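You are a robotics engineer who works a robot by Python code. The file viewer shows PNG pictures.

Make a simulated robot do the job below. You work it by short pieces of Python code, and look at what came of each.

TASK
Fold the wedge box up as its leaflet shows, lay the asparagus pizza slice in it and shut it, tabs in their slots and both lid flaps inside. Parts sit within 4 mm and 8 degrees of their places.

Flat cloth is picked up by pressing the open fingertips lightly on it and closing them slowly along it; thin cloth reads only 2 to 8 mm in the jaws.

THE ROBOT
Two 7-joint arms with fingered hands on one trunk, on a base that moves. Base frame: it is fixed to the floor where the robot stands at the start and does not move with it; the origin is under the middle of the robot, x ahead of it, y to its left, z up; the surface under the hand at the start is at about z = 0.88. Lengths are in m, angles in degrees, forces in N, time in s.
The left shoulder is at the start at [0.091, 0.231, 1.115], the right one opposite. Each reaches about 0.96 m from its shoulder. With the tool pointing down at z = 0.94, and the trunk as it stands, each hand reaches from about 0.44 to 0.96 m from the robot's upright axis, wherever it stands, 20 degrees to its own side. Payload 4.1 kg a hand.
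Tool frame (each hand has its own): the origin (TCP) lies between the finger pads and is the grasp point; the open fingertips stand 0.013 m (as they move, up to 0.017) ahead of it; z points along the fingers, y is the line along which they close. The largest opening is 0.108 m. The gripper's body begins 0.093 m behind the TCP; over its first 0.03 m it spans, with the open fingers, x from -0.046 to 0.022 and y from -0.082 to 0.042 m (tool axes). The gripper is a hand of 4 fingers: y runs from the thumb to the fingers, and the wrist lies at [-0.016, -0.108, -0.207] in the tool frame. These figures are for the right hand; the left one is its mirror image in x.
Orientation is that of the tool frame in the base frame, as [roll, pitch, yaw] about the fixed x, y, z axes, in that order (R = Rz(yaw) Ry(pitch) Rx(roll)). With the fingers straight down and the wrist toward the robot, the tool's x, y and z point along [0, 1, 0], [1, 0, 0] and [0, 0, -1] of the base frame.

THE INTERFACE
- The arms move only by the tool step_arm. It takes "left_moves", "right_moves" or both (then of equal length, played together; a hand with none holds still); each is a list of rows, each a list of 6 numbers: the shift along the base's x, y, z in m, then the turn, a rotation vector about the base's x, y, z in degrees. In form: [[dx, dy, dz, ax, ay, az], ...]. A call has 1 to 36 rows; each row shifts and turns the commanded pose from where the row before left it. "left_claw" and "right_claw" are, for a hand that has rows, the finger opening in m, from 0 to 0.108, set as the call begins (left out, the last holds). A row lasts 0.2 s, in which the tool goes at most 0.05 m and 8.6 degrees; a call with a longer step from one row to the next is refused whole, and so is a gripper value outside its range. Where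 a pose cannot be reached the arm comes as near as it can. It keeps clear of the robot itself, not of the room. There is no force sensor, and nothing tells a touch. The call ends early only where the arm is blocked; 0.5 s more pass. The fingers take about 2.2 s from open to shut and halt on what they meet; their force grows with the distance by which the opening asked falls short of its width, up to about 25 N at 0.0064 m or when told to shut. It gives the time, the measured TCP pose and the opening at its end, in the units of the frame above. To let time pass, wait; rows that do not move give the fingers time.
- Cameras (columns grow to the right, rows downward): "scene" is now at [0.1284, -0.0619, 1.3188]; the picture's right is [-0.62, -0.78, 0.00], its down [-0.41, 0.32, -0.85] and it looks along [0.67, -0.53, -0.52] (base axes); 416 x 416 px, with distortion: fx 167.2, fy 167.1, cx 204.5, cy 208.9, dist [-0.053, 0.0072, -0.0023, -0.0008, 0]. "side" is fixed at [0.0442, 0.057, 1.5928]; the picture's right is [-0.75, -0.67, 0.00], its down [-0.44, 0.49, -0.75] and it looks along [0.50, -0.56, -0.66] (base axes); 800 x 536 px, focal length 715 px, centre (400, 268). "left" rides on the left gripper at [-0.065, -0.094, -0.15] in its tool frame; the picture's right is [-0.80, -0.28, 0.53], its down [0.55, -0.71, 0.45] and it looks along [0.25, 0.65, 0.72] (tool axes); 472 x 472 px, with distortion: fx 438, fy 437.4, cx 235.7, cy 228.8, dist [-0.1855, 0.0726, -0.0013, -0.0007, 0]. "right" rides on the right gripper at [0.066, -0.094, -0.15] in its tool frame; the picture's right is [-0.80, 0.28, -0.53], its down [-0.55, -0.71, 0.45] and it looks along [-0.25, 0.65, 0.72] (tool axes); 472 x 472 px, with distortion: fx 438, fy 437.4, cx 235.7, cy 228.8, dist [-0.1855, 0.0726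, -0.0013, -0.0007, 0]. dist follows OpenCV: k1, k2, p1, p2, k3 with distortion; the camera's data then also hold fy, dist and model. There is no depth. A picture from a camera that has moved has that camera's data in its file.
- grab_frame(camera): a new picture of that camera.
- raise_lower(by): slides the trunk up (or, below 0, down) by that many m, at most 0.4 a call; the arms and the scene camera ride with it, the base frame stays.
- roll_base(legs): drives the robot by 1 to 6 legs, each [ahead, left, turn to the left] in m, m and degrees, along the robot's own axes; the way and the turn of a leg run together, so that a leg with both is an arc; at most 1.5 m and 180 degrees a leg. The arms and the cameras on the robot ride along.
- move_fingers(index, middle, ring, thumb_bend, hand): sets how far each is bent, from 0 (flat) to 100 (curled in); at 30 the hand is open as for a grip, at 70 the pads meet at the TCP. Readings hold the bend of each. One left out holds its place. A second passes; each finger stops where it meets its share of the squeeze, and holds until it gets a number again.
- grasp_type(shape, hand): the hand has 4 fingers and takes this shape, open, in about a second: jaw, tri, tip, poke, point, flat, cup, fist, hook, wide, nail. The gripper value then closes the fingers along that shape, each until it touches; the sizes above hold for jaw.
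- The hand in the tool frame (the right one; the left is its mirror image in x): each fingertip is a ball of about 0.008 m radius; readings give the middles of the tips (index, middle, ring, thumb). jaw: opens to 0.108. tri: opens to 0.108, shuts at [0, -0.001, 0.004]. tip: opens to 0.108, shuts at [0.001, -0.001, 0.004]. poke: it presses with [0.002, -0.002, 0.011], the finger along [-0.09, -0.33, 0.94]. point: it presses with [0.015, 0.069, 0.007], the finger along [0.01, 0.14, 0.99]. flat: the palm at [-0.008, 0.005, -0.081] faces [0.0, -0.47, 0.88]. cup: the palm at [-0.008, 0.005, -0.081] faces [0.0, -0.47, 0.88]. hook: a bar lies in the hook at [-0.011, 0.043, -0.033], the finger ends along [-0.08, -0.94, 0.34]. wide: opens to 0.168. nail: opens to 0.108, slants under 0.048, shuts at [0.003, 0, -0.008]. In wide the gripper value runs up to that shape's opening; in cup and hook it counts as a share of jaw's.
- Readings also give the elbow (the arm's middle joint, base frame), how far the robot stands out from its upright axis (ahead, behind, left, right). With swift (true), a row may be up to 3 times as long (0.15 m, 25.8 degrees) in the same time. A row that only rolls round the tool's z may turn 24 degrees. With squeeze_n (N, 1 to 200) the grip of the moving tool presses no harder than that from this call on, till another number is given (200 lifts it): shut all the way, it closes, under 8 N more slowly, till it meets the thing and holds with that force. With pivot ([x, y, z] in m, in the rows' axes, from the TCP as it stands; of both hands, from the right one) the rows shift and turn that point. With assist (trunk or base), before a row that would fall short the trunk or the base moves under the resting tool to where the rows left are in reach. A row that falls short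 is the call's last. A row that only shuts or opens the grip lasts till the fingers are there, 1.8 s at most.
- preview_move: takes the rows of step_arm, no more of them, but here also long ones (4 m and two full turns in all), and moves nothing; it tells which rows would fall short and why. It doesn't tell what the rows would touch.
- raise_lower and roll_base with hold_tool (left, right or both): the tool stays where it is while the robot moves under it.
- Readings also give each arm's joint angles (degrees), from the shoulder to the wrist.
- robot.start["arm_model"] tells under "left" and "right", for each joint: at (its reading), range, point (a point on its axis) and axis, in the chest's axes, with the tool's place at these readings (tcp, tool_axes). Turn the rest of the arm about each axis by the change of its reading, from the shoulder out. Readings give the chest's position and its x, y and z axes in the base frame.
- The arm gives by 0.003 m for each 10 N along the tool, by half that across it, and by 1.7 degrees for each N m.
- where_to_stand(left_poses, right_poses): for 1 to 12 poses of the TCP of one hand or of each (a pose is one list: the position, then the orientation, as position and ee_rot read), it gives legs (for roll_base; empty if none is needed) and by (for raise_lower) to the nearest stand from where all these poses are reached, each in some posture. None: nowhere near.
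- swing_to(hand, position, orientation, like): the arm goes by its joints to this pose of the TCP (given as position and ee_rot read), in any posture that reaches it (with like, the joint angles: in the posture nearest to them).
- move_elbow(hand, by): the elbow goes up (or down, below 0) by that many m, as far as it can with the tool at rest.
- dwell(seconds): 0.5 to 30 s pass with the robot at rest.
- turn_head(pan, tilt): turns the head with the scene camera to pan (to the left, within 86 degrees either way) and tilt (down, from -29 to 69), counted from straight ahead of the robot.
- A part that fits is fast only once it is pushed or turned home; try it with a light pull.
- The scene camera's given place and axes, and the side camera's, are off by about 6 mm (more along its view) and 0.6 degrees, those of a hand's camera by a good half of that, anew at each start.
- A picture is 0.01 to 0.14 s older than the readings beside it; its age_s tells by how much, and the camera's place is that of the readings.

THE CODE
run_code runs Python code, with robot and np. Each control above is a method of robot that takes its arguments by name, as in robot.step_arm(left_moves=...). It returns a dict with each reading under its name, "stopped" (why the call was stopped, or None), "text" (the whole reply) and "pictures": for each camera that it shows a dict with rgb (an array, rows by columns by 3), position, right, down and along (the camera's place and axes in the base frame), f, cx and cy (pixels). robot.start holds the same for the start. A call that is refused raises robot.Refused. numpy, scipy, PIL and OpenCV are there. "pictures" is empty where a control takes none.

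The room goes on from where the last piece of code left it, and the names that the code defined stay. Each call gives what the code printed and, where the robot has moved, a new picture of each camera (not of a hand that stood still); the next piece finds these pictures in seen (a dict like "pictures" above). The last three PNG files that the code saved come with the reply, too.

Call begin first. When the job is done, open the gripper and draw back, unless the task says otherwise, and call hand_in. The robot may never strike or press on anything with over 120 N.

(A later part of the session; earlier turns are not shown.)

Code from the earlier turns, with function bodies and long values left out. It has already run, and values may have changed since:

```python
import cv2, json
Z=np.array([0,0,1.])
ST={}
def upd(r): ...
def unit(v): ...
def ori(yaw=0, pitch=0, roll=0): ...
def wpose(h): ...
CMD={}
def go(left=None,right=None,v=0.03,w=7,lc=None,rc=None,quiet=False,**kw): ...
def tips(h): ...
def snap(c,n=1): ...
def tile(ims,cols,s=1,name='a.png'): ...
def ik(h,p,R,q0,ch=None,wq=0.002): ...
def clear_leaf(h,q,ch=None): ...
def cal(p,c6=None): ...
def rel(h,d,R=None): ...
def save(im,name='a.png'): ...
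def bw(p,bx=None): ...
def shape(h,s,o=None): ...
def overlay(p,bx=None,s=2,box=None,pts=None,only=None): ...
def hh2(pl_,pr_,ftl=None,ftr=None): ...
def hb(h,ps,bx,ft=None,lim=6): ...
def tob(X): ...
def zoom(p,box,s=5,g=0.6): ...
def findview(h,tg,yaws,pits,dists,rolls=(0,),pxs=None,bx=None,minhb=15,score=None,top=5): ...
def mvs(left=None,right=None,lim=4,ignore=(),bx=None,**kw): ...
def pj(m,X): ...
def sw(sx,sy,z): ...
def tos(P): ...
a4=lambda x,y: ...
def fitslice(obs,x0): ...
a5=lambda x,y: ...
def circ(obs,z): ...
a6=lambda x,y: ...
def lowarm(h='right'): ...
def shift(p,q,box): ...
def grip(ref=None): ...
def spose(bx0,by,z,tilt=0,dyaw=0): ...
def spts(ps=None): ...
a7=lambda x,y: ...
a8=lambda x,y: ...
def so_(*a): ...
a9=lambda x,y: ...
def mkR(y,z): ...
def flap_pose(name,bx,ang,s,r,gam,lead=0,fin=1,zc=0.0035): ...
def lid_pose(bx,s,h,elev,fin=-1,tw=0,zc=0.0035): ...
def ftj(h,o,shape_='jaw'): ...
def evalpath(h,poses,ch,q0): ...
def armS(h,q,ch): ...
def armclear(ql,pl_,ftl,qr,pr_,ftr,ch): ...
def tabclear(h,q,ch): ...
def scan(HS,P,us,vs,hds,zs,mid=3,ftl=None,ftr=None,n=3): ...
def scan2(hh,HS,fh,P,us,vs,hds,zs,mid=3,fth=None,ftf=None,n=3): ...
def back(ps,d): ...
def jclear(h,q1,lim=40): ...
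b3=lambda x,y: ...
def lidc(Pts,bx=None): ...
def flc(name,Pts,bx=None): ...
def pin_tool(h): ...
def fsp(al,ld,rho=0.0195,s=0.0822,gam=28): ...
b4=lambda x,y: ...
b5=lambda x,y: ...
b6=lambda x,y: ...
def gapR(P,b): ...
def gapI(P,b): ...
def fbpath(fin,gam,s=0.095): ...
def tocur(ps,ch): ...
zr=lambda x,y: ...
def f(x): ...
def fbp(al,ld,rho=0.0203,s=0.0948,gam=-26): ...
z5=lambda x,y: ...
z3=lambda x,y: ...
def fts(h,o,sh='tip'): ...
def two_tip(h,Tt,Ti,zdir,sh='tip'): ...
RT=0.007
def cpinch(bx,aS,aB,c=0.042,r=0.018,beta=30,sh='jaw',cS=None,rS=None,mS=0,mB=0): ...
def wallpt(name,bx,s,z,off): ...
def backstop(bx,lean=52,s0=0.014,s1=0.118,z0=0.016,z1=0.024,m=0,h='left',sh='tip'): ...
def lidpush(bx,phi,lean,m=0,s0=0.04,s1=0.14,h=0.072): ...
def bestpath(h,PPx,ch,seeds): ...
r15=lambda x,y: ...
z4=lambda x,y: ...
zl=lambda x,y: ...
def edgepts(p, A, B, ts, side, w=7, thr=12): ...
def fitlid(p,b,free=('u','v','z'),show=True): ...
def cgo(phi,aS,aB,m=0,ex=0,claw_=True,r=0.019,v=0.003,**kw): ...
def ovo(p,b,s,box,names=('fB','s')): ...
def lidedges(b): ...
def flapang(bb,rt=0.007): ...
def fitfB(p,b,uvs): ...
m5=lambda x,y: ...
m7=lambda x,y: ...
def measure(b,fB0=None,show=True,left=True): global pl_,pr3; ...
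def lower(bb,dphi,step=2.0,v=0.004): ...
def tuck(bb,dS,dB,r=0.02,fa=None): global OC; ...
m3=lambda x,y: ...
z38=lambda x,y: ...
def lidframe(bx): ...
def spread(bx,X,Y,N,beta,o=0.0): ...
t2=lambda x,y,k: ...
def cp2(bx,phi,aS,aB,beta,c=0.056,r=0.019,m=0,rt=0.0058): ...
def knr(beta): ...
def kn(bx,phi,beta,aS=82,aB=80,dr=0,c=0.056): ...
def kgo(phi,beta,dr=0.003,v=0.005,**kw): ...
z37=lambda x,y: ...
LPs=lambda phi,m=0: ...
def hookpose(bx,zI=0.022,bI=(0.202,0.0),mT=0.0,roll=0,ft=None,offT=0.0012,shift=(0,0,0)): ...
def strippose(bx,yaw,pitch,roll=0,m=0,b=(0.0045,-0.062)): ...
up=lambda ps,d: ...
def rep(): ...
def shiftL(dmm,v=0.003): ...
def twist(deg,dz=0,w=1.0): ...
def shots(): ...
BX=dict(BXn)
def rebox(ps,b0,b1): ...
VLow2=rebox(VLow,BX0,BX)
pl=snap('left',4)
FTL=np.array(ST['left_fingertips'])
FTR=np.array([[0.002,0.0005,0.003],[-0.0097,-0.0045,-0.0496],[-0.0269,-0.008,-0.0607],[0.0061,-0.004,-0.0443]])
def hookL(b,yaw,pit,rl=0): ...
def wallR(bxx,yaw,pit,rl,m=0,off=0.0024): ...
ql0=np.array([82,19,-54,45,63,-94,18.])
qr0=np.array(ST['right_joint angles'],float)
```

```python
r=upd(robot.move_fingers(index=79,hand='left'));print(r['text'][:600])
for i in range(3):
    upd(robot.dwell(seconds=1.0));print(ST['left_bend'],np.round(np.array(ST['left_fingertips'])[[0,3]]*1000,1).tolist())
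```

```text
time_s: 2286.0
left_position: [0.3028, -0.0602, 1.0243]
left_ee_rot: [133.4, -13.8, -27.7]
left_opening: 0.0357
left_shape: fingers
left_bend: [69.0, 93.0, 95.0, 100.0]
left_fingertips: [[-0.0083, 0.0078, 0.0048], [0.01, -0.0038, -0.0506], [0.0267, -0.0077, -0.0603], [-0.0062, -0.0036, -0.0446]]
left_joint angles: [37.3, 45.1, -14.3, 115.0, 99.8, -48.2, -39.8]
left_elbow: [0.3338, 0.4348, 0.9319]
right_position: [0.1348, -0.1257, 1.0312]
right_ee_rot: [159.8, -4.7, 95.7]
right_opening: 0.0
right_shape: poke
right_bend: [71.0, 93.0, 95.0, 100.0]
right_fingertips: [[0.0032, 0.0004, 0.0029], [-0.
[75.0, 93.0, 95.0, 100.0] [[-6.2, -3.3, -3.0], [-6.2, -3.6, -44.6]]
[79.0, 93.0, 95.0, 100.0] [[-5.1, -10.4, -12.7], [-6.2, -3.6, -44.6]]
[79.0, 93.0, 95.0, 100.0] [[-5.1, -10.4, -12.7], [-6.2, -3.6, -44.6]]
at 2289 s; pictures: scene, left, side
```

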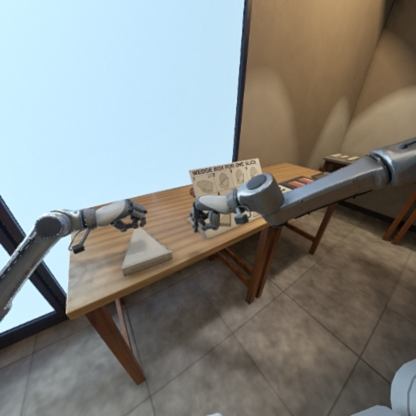

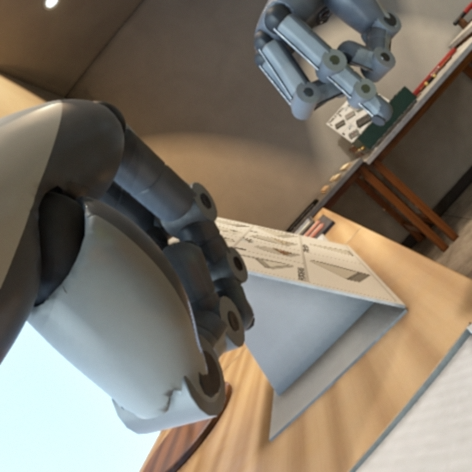

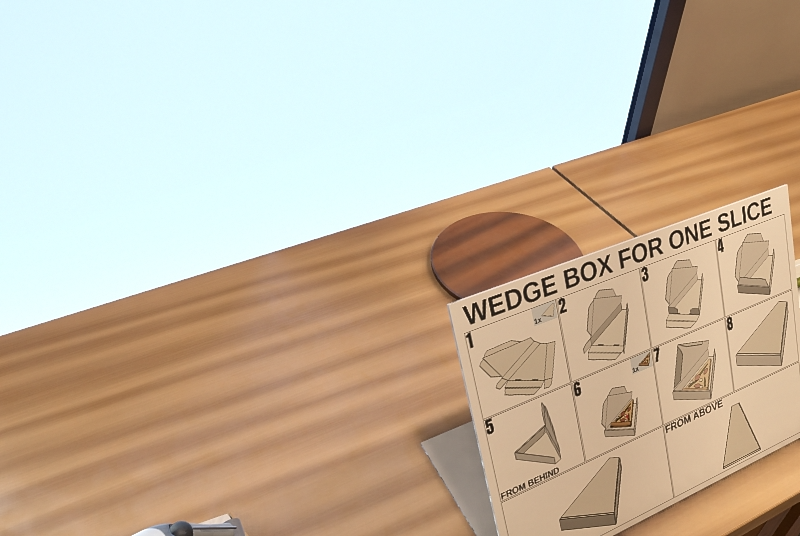

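```python
FTL=np.array(ST['left_fingertips'])
YL=(-13,-16,-12)
HL=hookL([199.5,-1.5,24],*YL);print(hb('left',HL,BX,FTL,lim=14))
Hh=hookL([225,-1.5,50],*YL)
mvs(left=[up(Hh,[-0.04,0.02,0.07]),Hh],lim=10,minhh=0.02)
o_=findview('right',bw([0.2,0,0.05]),(20,35,50,65),(30,45,60),(0.2,0.25,0.3),rolls=(0,-20),score=lambda c:-tob(c)[2]+0.5*(-tob(c)[1]),top=6)
```

```text
{'base': {'f0d': 14}, 'R': {'f0d': 5, 'f0tip': 7, 'f0m': 8}, 'L': {'f1m': 6, 'f1d': 7, 'tm': 10}, 'lid': {'tm': -5, 'td': -4, 'f0tip': 3}, 'table': {'f0m': 12}}
left at [0.4747 0.0653 0.9142] err mm [1.9 1.3 0.4] deg [0.3 0.6 0.2] bend [79.0, 93.0, 95.0, 100.0] elb [0.22 0.38 1.03] q [ 65  35 -39  76  55 -89  56]
(np.float64(-0.033479865003795656), 35, 45, -20, 0.3, None, array([-0.0771, -0.1086,  0.0878]))
(np.float64(-0.03623322083649636), 35, 45, -20, 0.25, None, array([-0.0309, -0.0905,  0.0815]))
(np.float64(-0.04392882082250348), 20, 45, 0, 0.3, None, array([-0.0728, -0.1141,  0.101 ]))
(np.float64(-0.04494068401875289), 20, 45, 0, 0.25, None, array([-0.0273, -0.095 ,  0.0925]))
(np.float64(-0.06412674123330817), 20, 45, -20, 0.2, None, array([ 0.0028, -0.0221,  0.0752]))
(np.float64(-0.06765842654163519), 20, 45, -20, 0.25, None, array([-0.0465, -0.0276,  0.0815]))
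at 2293 s; pictures: scene, left, side
```

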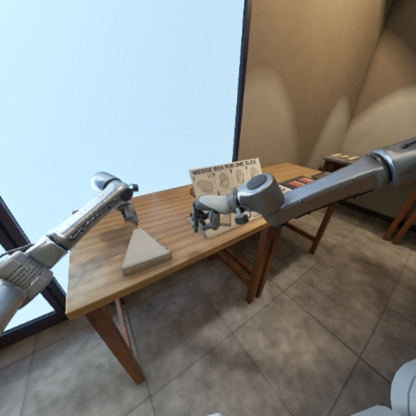

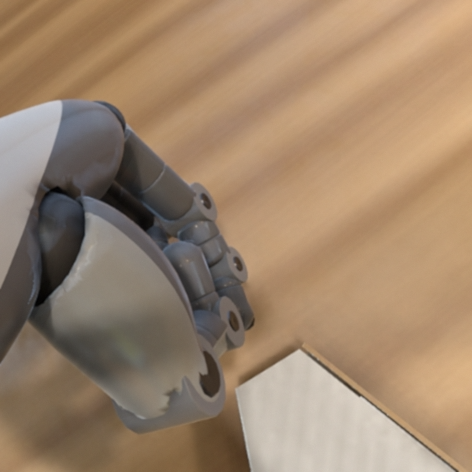

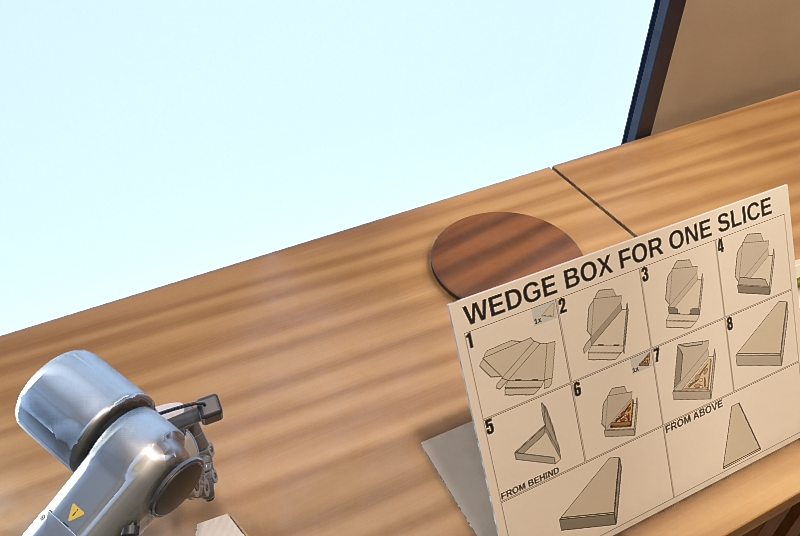

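```python
mvs(left=up(CMD['left'],[0,0,0.04]),lim=5)
upd(robot.move_fingers(thumb_bend=0,hand='left'))
for i in range(3):
    upd(robot.dwell(seconds=1.0));print(ST['left_bend'],np.round(np.array(ST['left_fingertips'])[[0,3]]*1000,1).tolist())
FTL=np.array(ST['left_fingertips'])
ql0=np.array(ST['left_joint angles'],float)
for YL in[(-13,-20,-12),(-13,-26,-12),(-13,-30,-5),(-8,-26,-8)]:
    HL=hookL([199.5,-1.5,23],*YL);q,e1,e2=ik('left',*HL,ql0);print(YL,q.round(),hb('left',HL,BX,FTL,lim=14))
    for b_,y,p_,r_ in[(135,15,25,10),(135,15,30,20),(150,15,30,20)]:
        WR=wallR(b_,y,p_,r_);qr,e1,e2=ik('right',*WR,qr0)
        print('     R',b_,y,p_,r_,hh2(HL,WR,FTL,FTR),round(armclear(q,HL,FTL,qr,WR,FTR,None)*1000),'leaf',round(clear_leaf('right',qr)*1000),round(e1,1))
```

```text
left at [0.4742 0.0661 0.9537] err mm [ 1.4  2.2 -0.1] deg [0.1 0.2 0.3] bend [79.0, 93.0, 95.0, 100.0] elb [0.23 0.37 1.05] q [ 68  36 -38  76  56 -92  56]
[79.0, 93.0, 95.0, 0.0] [[-5.1, -11.3, -12.7], [6.6, -62.7, -5.3]]
[79.0, 93.0, 95.0, 11.0] [[-5.1, -11.3, -12.7], [9.8, -77.4, -5.1]]
[79.0, 93.0, 95.0, 0.0] [[-5.1, -11.3, -12.7], [10.2, -82.3, -9.5]]
(-13, -20, -12) [ 62.  34. -39.  78.  55. -90.  58.] {'base': {'f0m': 12, 'f0d': 12}, 'R': {'f0d': 5, 'f0tip': 7, 'f0m': 7}, 'L': {'f1m': 7, 'f1d': 8, 'f2m': 11}, 'lid': {'ttip': -2, 'f0tip': 4, 'td': 5}, 'table': {'f0m': 10}}
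     R 135 15 25 10 (38, 'cam', 'palm') 38 leaf 88 0.0
     R 135 15 30 20 (44, 'tm', 'f0m') 44 leaf 63 0.0
     R 150 15 30 20 (40, 'cam', 'palm') 40 leaf 54 0.0
(-13, -26, -12) [ 64.  32. -39.  72.  60. -93.  56.] {'base': {'f0m': 10, 'f0d': 11}, 'R': {'f0d': 5, 'f0m': 7, 'f0tip': 7}, 'L': {'f1m': 8, 'f1d': 9, 'f2m': 11}, 'lid': {'f0tip': 4, 'ttip': 5, 'f0d': 7}, 'table': {'f0m': 8}}
     R 135 15 25 10 (41, 'td', 'f0m') 41 leaf 88 0.0
     R 135 15 30 20 (44, 'td', 'f0m') 44 leaf 63 0.0
     R 150 15 30 20 (40, 'tm', 'f0m') 40 leaf 54 0.0
(-13, -30, -5) [ 69.  29. -42.  63.  61. -97.  50.] {'base': {'f0m': 9, 'f0d': 10}, 'R': {'f0d': 5, 'f0m': 7, 'f0tip': 7}, 'L': {'f1m': 10, 'f1d': 11, 'f2m': 12}, 'lid': {'f0tip': 4, 'f0d': 7, 'f1m': 9}, 'table': {'f0m': 7}}
     R 135 15 25 10 (40, 'td', 'f0m') 40 leaf 88 0.0
     R 135 15 30 20 (43, 'td', 'f0m') 43 leaf 63 0.0
     R 150 15 30 20 (38, 'tm', 'f0m') 38 leaf 54 0.0
(-8, -26, -8) [ 66.  32. -40.  71.  58. -95.  59.] {'base': {'f0m': 10, 'f0d': 11}, 'R': {'f0d': 6, 'f0tip': 7, 'f0m': 8}, 'L': {'f1m': 7, 'f1d': 8, 'f2m': 11}, 'lid': {'f0tip': 4, 'ttip': 6, 'f0d': 7}, 'table': {'f0m': 8}}
     R 135 15 25 10 (36, 'td', 'f0m') 36 leaf 88 0.0
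     R 135 15 30 20 (38, 'td', 'f0m') 38 leaf 63 0.0
     R 150 15 30 20 (35, 'tm', 'f0m') 35 leaf 54 0.0
at 2298 s; pictures: scene, left, side
```

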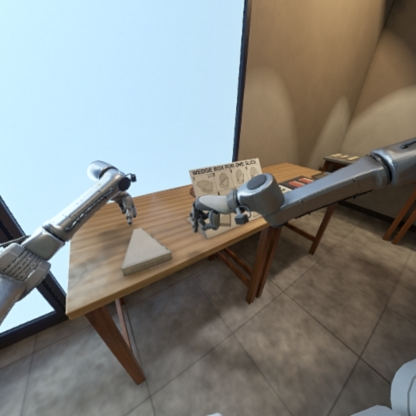

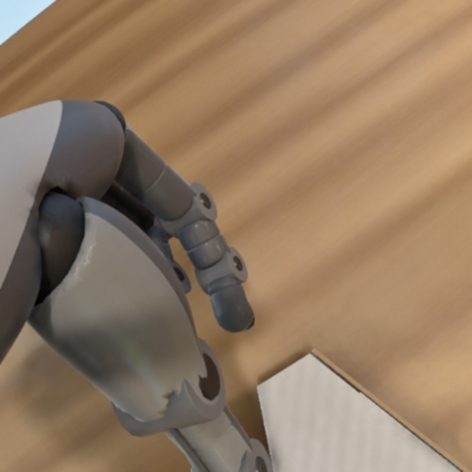

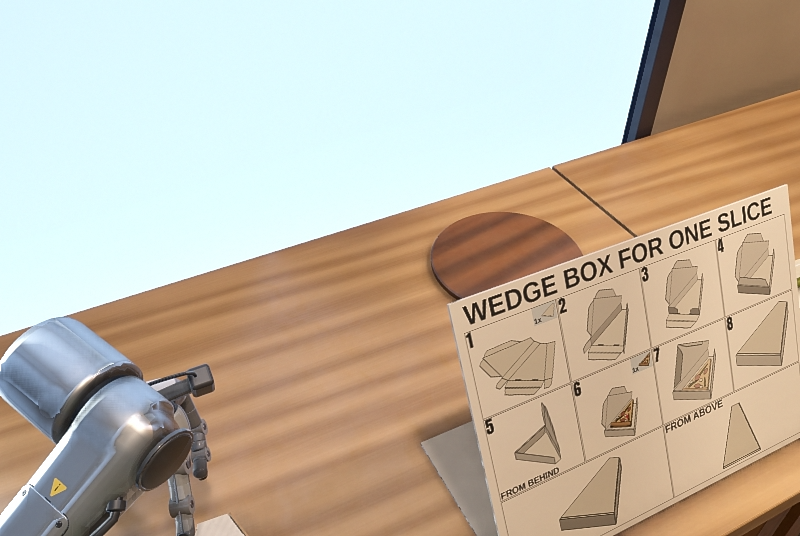

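```python
YL=(-13,-30,-5);YR=(15,28,14);BW=140
H1=hookL([217,-0.5,23],*YL);W1=wallR(BW,*YR,m=0.006)
mvs(left=[up(H1,[0,0,0.04]),H1],lim=4,v=0.012)
mvs(right=[up(W1,[-0.03,-0.01,0.04]),W1],lim=3,minhh=0.02,v=0.012)
upd(robot.dwell(seconds=0.8));rep()
pl=snap('left',3);pr=snap('right',3)
tr=tips('right')[0];drop=np.array([tr,tr-Z*(tob(tr)[2]-0.035)])
tile([overlay(pl,BX,2,only=['lid','R'],pts=np.vstack([tips('left')[[0]],drop])),overlay(pr,BX,2,only=['lid','R'],pts=drop)],2,1,'a.png')
```

```text
left at [0.4646 0.0698 0.8838] err mm [ 2.3  1.9 -1.8] deg [-0.   0.2  0.2] bend [79.0, 93.0, 95.0, 0.0] elb [0.22 0.32 1.06] q [ 71  28 -42  57  61 -95  46]
right at [0.377  0.032  0.9292] err mm [ 0.9 -0.7 -0.3] deg [0.  0.1 0. ] bend [71.0, 93.0, 95.0, 100.0] elb [-0.04 -0.29  1.15] q [  86   39 -100   91   -4  -16  118]
left err [ 4.4  2.9 -1.4] [-0.05  0.12  0.19] idx [221.2   2.8  21.6] thumb [160.1  26.4  53.3] [79.0, 93.0, 95.0, 0.0] [[-5.1, -11.3, -12.7], [10.2, -82.3, -9.5]]
right err [ 1.  -0.6 -0.3] [ 0.02  0.14 -0.05] idx [138.8 -35.9  48. ] thumb  [71.0, 93.0, 95.0, 100.0] [[3.2, 0.4, 2.9], [6.1, -4.0, -44.3]]
at 2306 s; pictures: scene, right, left, side, a.png
```

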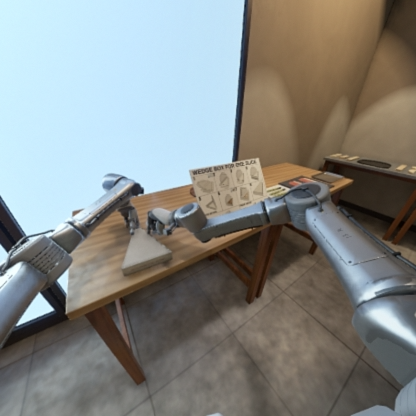

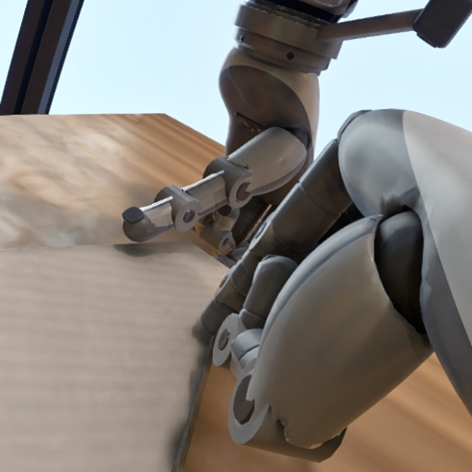

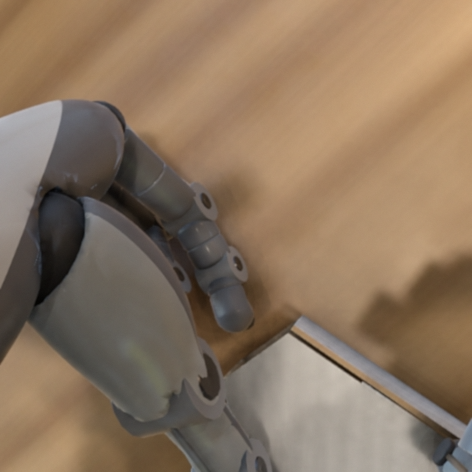

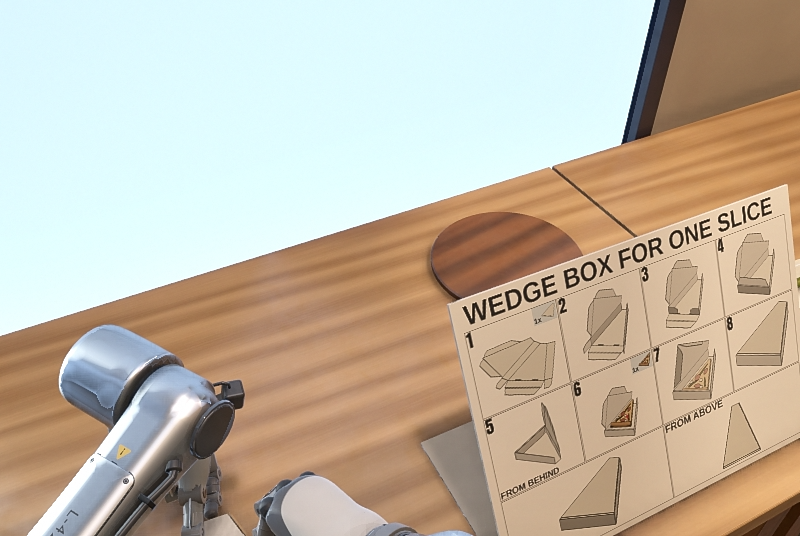

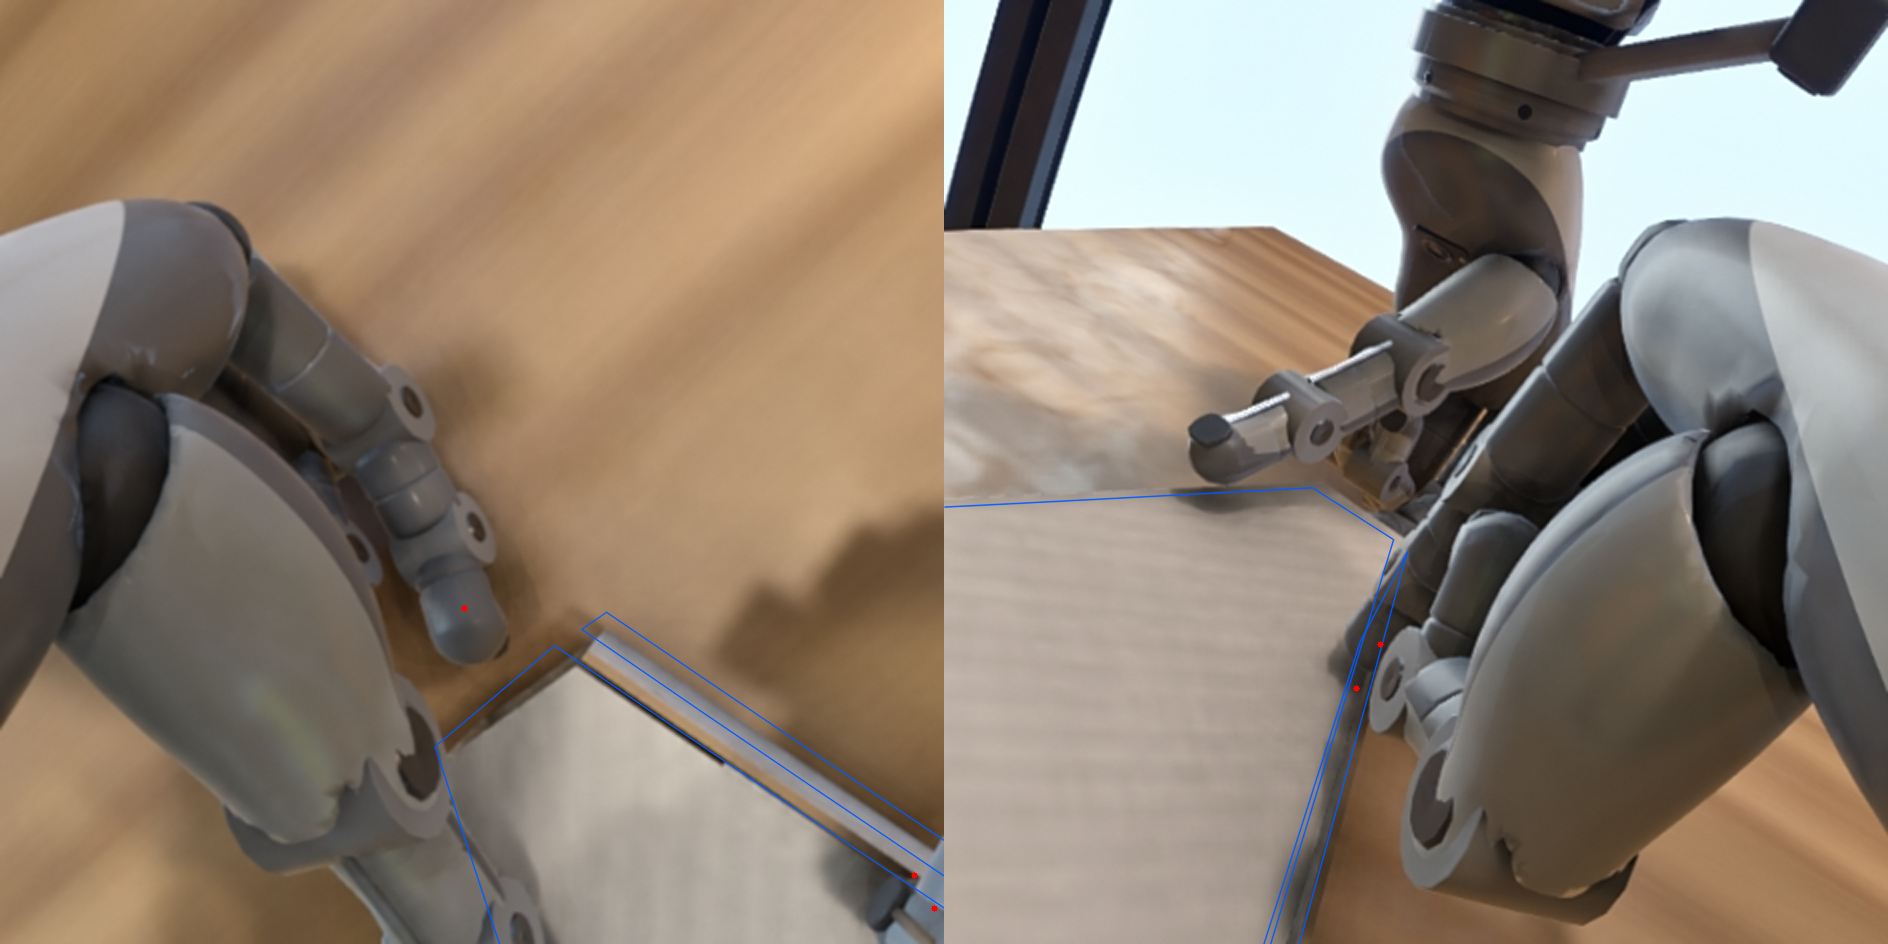

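```python
def ring(p,c,r,n=40):
    cp=cal(p)['position'];d=unit(c-cp);a=unit(np.cross(d,Z));b=np.cross(d,a)
    return np.array([c+r*(a*np.cos(t)+b*np.sin(t)) for t in np.linspace(0,2*np.pi,n,endpoint=False)])
def zov(p,box,s,pts,g=0.6):
    q=dict(p);q['rgb']=((p['rgb']/255.)**g*255).astype('u1');return overlay(q,None,s,box=box,pts=pts)
tile([zov(pl,(372,372,472,472),9,np.vstack([drop,ring(pl,tr,0.0075)]),0.8),zov(pr,(160,280,260,380),9,np.vstack([drop,ring(pr,tr,0.0075)]),0.55)],2,1,'a.png')
```

```text
at 2306 s; pictures: a.png
```

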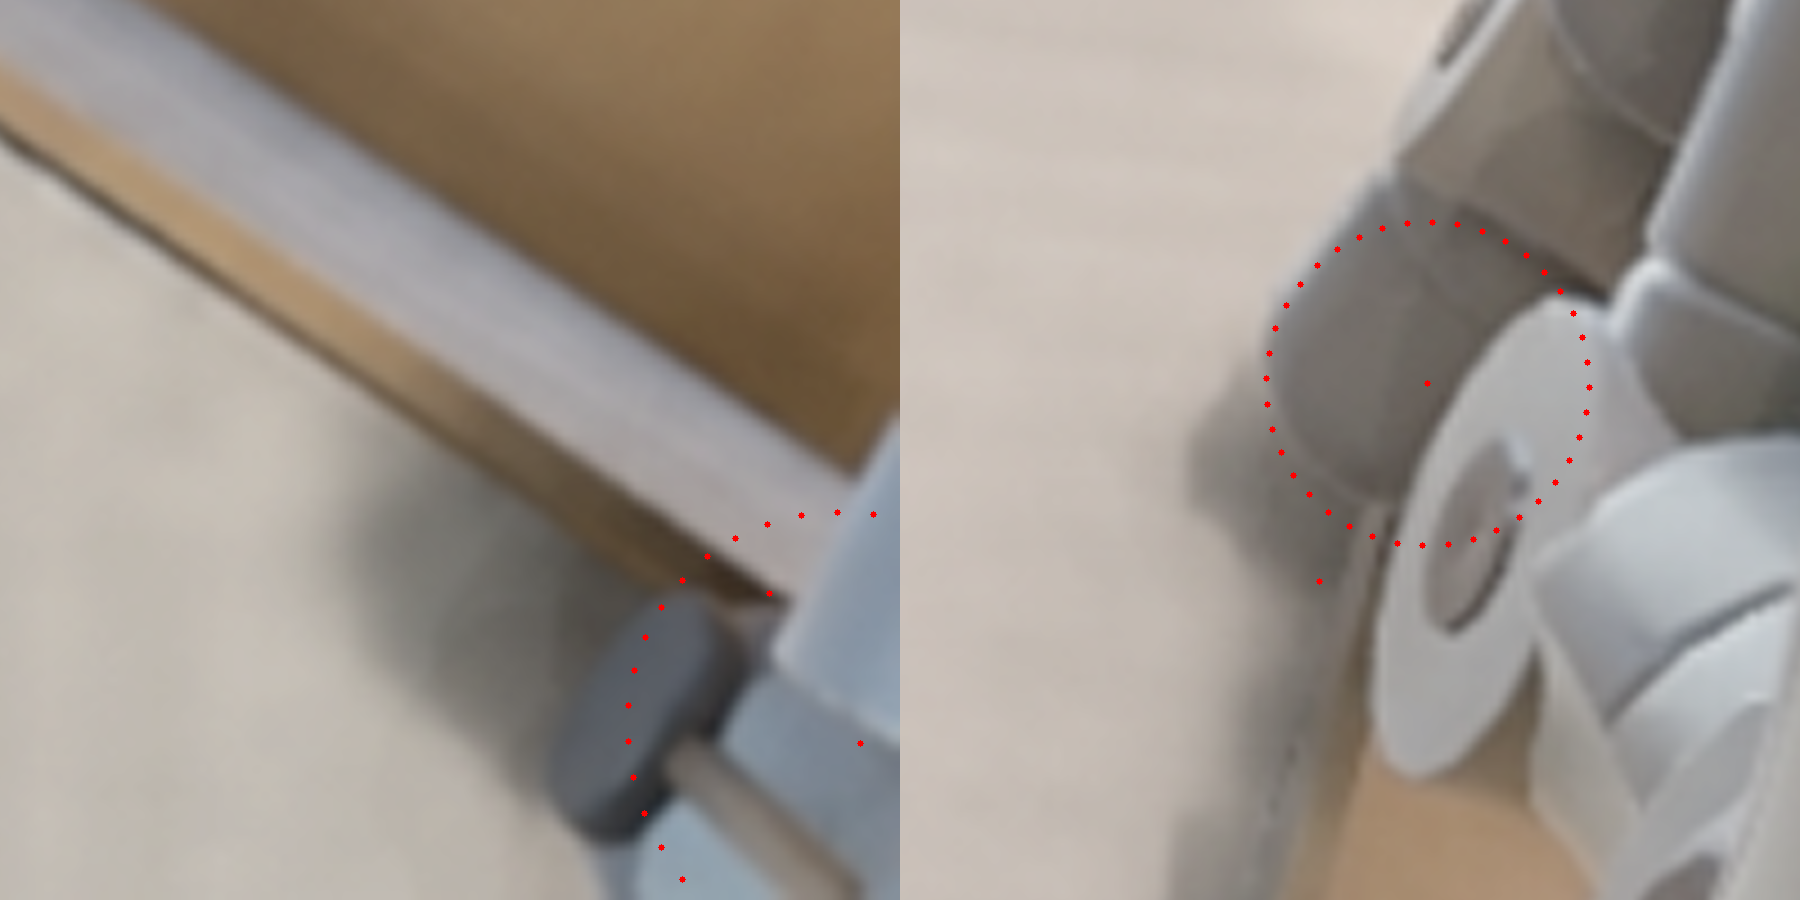

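```python
OFF=0.0005
for m in(0.006,0.003,0.0015,0.0,-0.0015):
    go(right=wallR(BW,*YR,m=m,off=OFF),v=0.002,quiet=True);upd(robot.dwell(seconds=0.6));print(m,end=' ')
    e=(wpose('right')[0]-CMD['right'][0])*1000;print(e.round(1),np.round(tob(tips('right'))[0]*1000,1))
pl2=snap('left',3);pr2=snap('right',3)
tr=tips('right')[0];drop=np.array([tr,tr-Z*(tob(tr)[2]-0.035)])
tile([zov(pl2,(272,292,472,472),4.5,drop,0.8),zov(pr2,(140,260,260,400),6,drop,0.55)],2,1,'a.png')
```

```text
0.006 [ 0.3  1.2 -0.7] [138.6 -35.9  47.6]
0.003 [0.3 0.5 0.7] [138.7 -36.6  46. ]
0.0015 [1.3 0.2 0.1] [139.5 -37.2  43.6]
0.0 [1.5 1.2 1.7] [140.8 -37.1  44. ]
-0.0015 [1.4 1.2 3. ] [140.6 -36.1  42.7]
at 2312 s; pictures: scene, right, side, a.png
```

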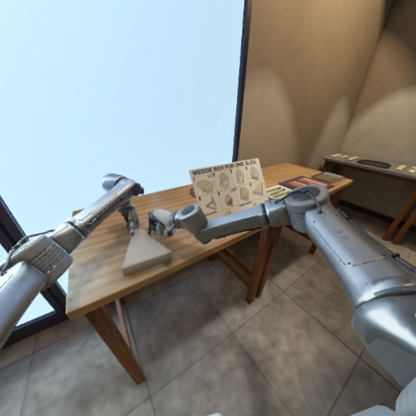

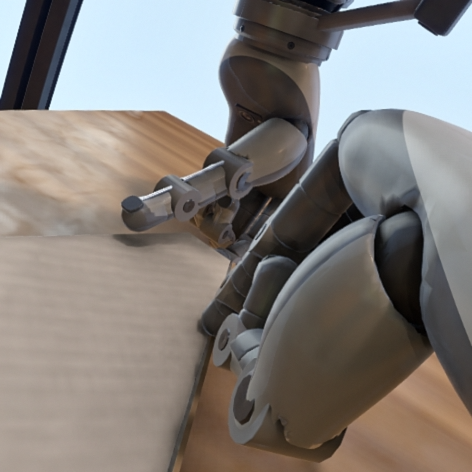

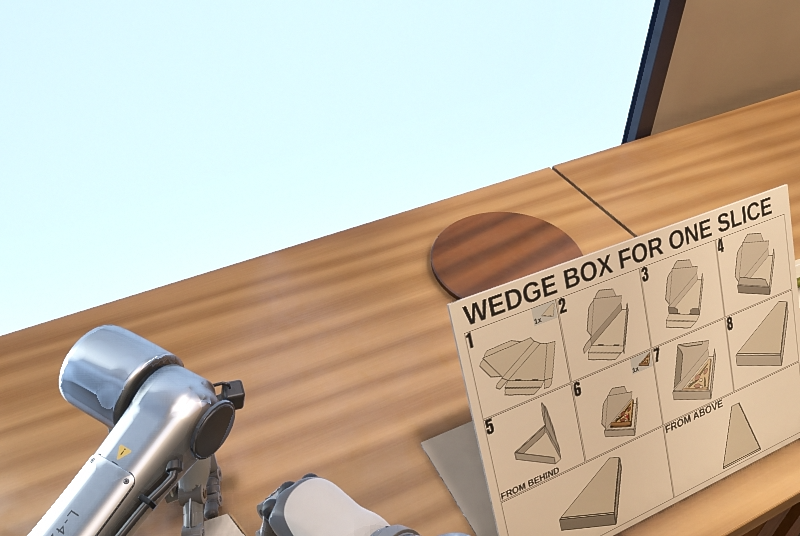

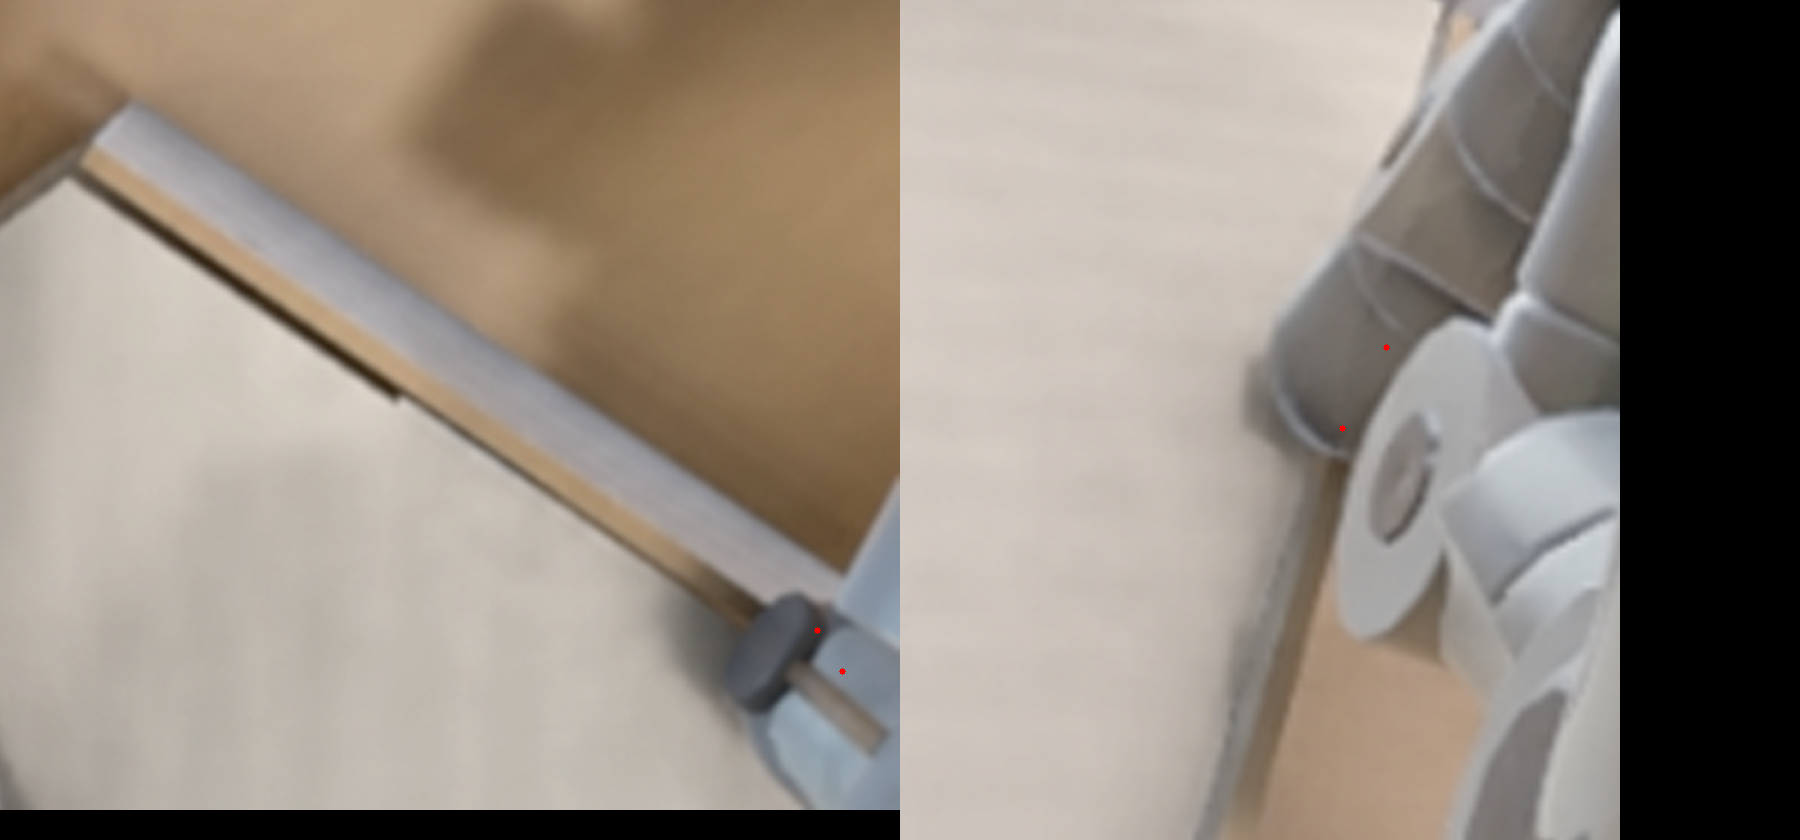

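```python
t=tob(tips('left'))[0]*1000
shiftL(np.array([210,-0.7,22])-t,0.003);rep()
pa=snap('left',2)
t=tob(tips('left'))[0]*1000
shiftL([199.0-t[0],(-0.7-t[1])*0.6,(22-t[2])*0.6],0.002);rep()
SN=[];shots()
tile([overlay(pa,None,3,box=(160,220,472,472)),overlay(SN[0][0],None,3,box=(160,220,472,472),pts=tips('left')[[0]])],2,1,'a.png')
```

```text
left err [ 2.2  1.3 -0.6] [-0.05  0.12  0.19] idx [209.1  -1.4  22.5] thumb [148.1  22.2  54.2] [79.0, 93.0, 95.0, 0.0] [[-5.1, -11.3, -12.7], [10.2, -82.3, -9.5]]
right err [1.6 1.2 3.2] [-0.04  0.01  0.03] idx [141.1 -37.1  43.8] thumb  [71.0, 93.0, 95.0, 100.0] [[1.5, 1.0, 3.0], [6.1, -4.0, -44.3]]
left err [ 3.1  2.9 -0.7] [-0.15  0.13  0.09] idx [199.8   0.7  22.1] thumb [138.8  24.5  53.8] [79.0, 93.0, 95.0, 0.0] [[-5.1, -11.3, -12.7], [10.2, -82.3, -9.5]]
right err [ 1.5 -0.1  3.8] [-0.06 -0.21 -0.21] idx [137.3 -37.6  43.9] thumb  [72.0, 93.0, 95.0, 100.0] [[3.8, -2.3, 2.4], [6.1, -4.0, -44.3]]
at 2317 s; pictures: scene, left, side, a.png
```

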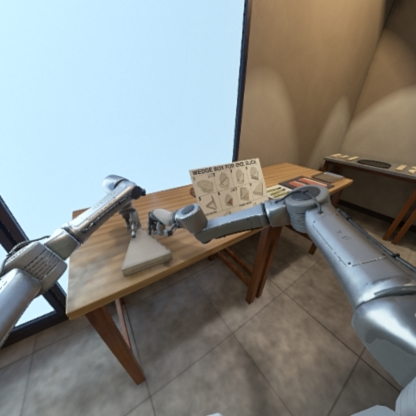

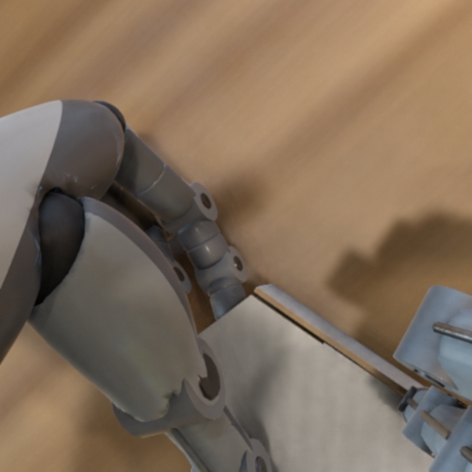

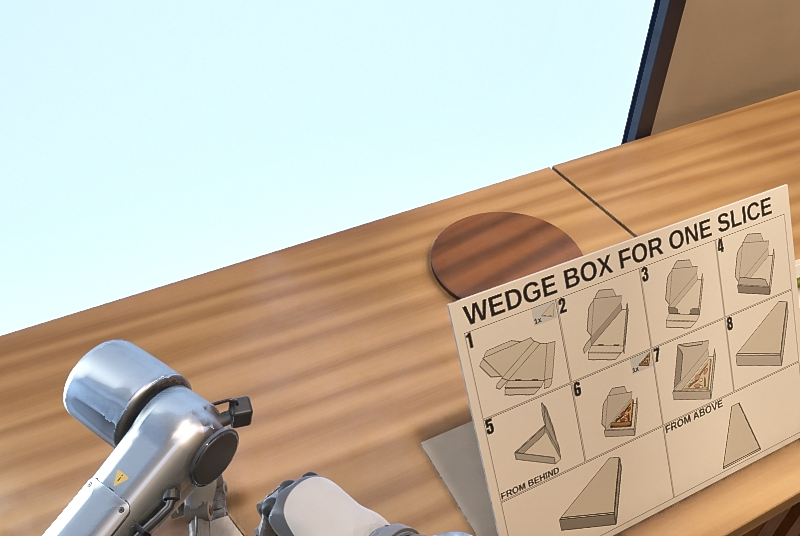

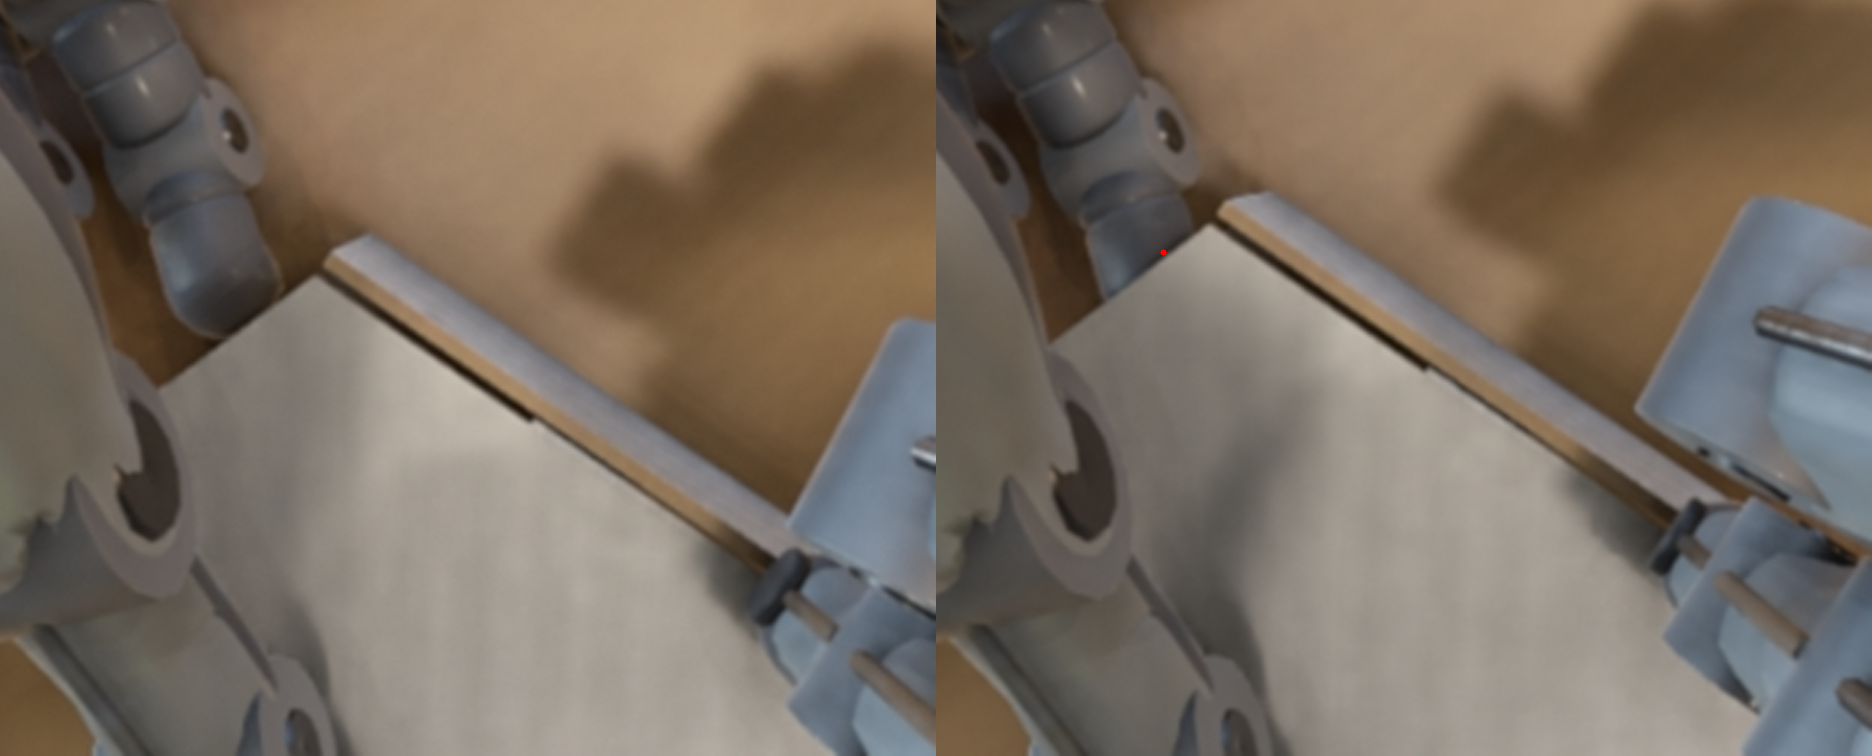

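```python
upd(robot.dwell(seconds=1.0));rep();shots()
tile([zoom(p,(0,180,280,472),2,0.7) for p in(pr2,SN[0][1],SN[1][1])]+[zoom(p,(180,220,472,472),2,0.9) for p in(pa,SN[0][0],SN[1][0])],3,1,'a.png')
```

```text
left err [ 2.7  2.2 -0.5] [-0.05  0.12  0.09] idx [199.4  -0.1  22.3] thumb [138.5  23.7  54. ] [79.0, 93.0, 95.0, 0.0] [[-5.1, -11.3, -12.7], [10.2, -82.3, -9.5]]
right err [ 1.1 -0.5  4.2] [-0.1  -0.12 -0.09] idx [132.6 -39.1  44.4] thumb  [73.0, 93.0, 95.0, 100.0] [[4.7, -6.0, 0.4], [6.1, -4.0, -44.3]]
at 2318 s; pictures: scene, side, a.png
```

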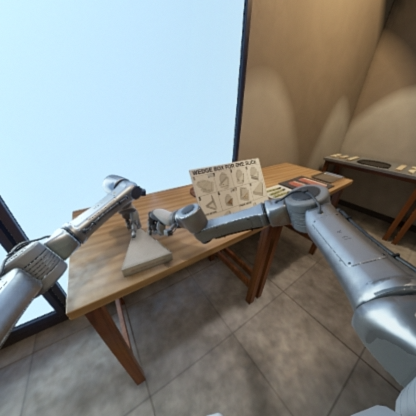

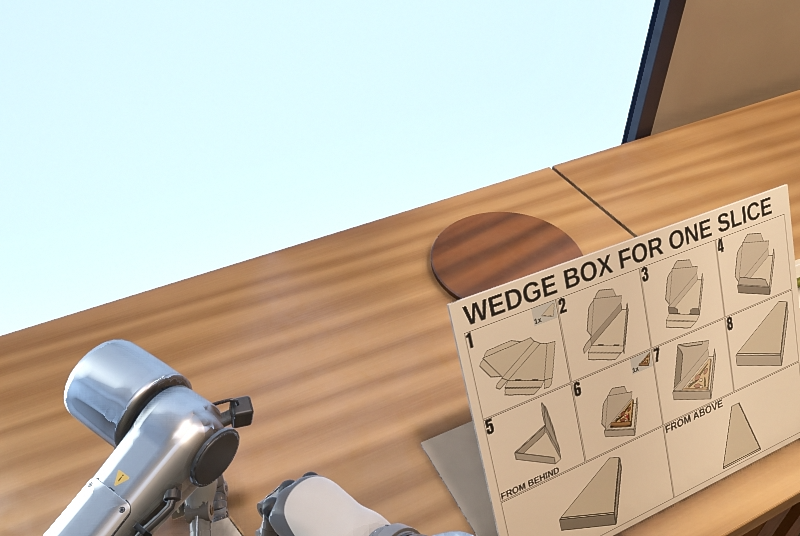

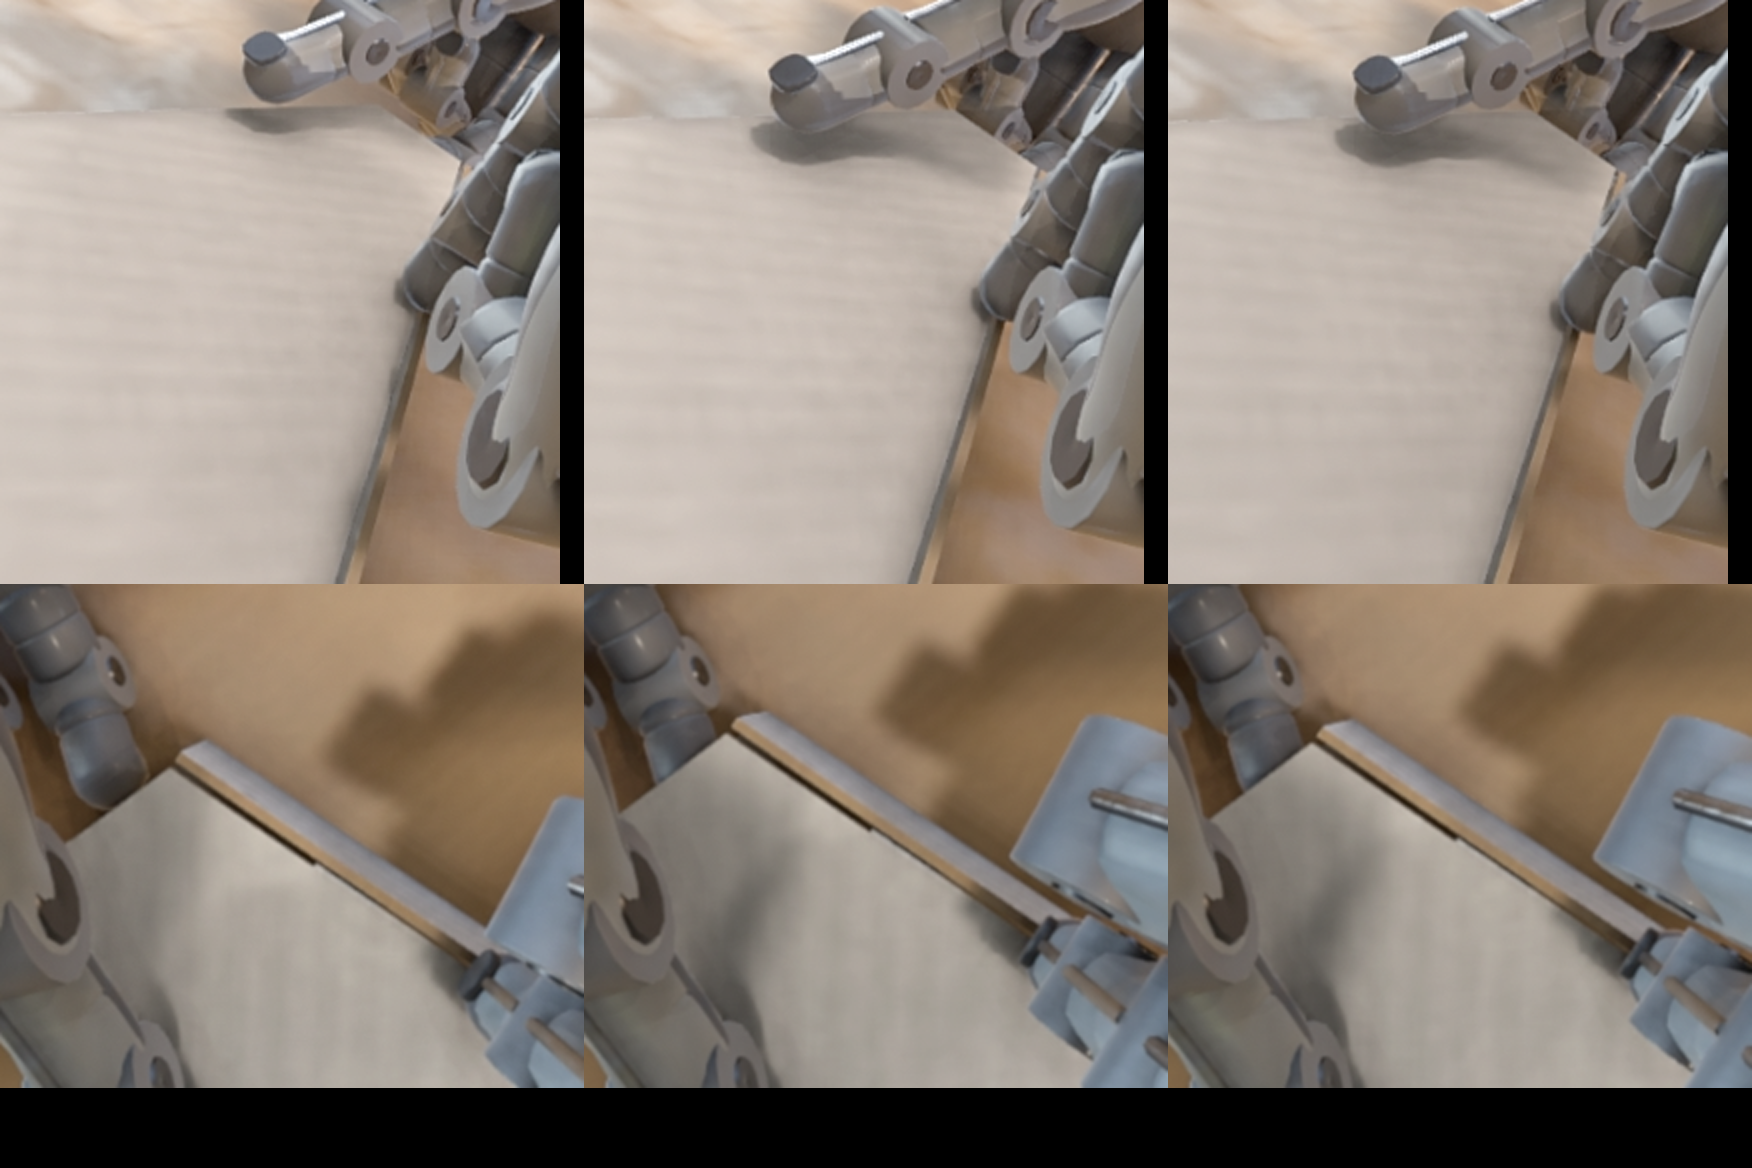

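```python
go(right=rel('right',[0,0,0.016]),v=0.008,quiet=True);upd(robot.dwell(seconds=1.0));rep();shots()
tile([overlay(SN[-1][0],BX,2,only=['lid','R']),overlay(SN[-1][1],BX,2,only=['lid','R'])],2,1,'a.png')
```

```text
left err [ 3.1  2.3 -0.7] [-0.03  0.21  0.18] idx [199.8   0.1  22.1] thumb [138.9  23.7  53.9] [79.0, 93.0, 95.0, 0.0] [[-5.1, -11.3, -12.7], [10.2, -82.3, -9.5]]
right err [ 1.2 -0.4 -0.6] [0.02 0.14 0.05] idx [139.  -37.7  54.7] thumb  [71.0, 93.0, 95.0, 100.0] [[3.0, -0.9, 3.9], [6.1, -4.0, -44.3]]
at 2319 s; pictures: scene, right, side, a.png
```

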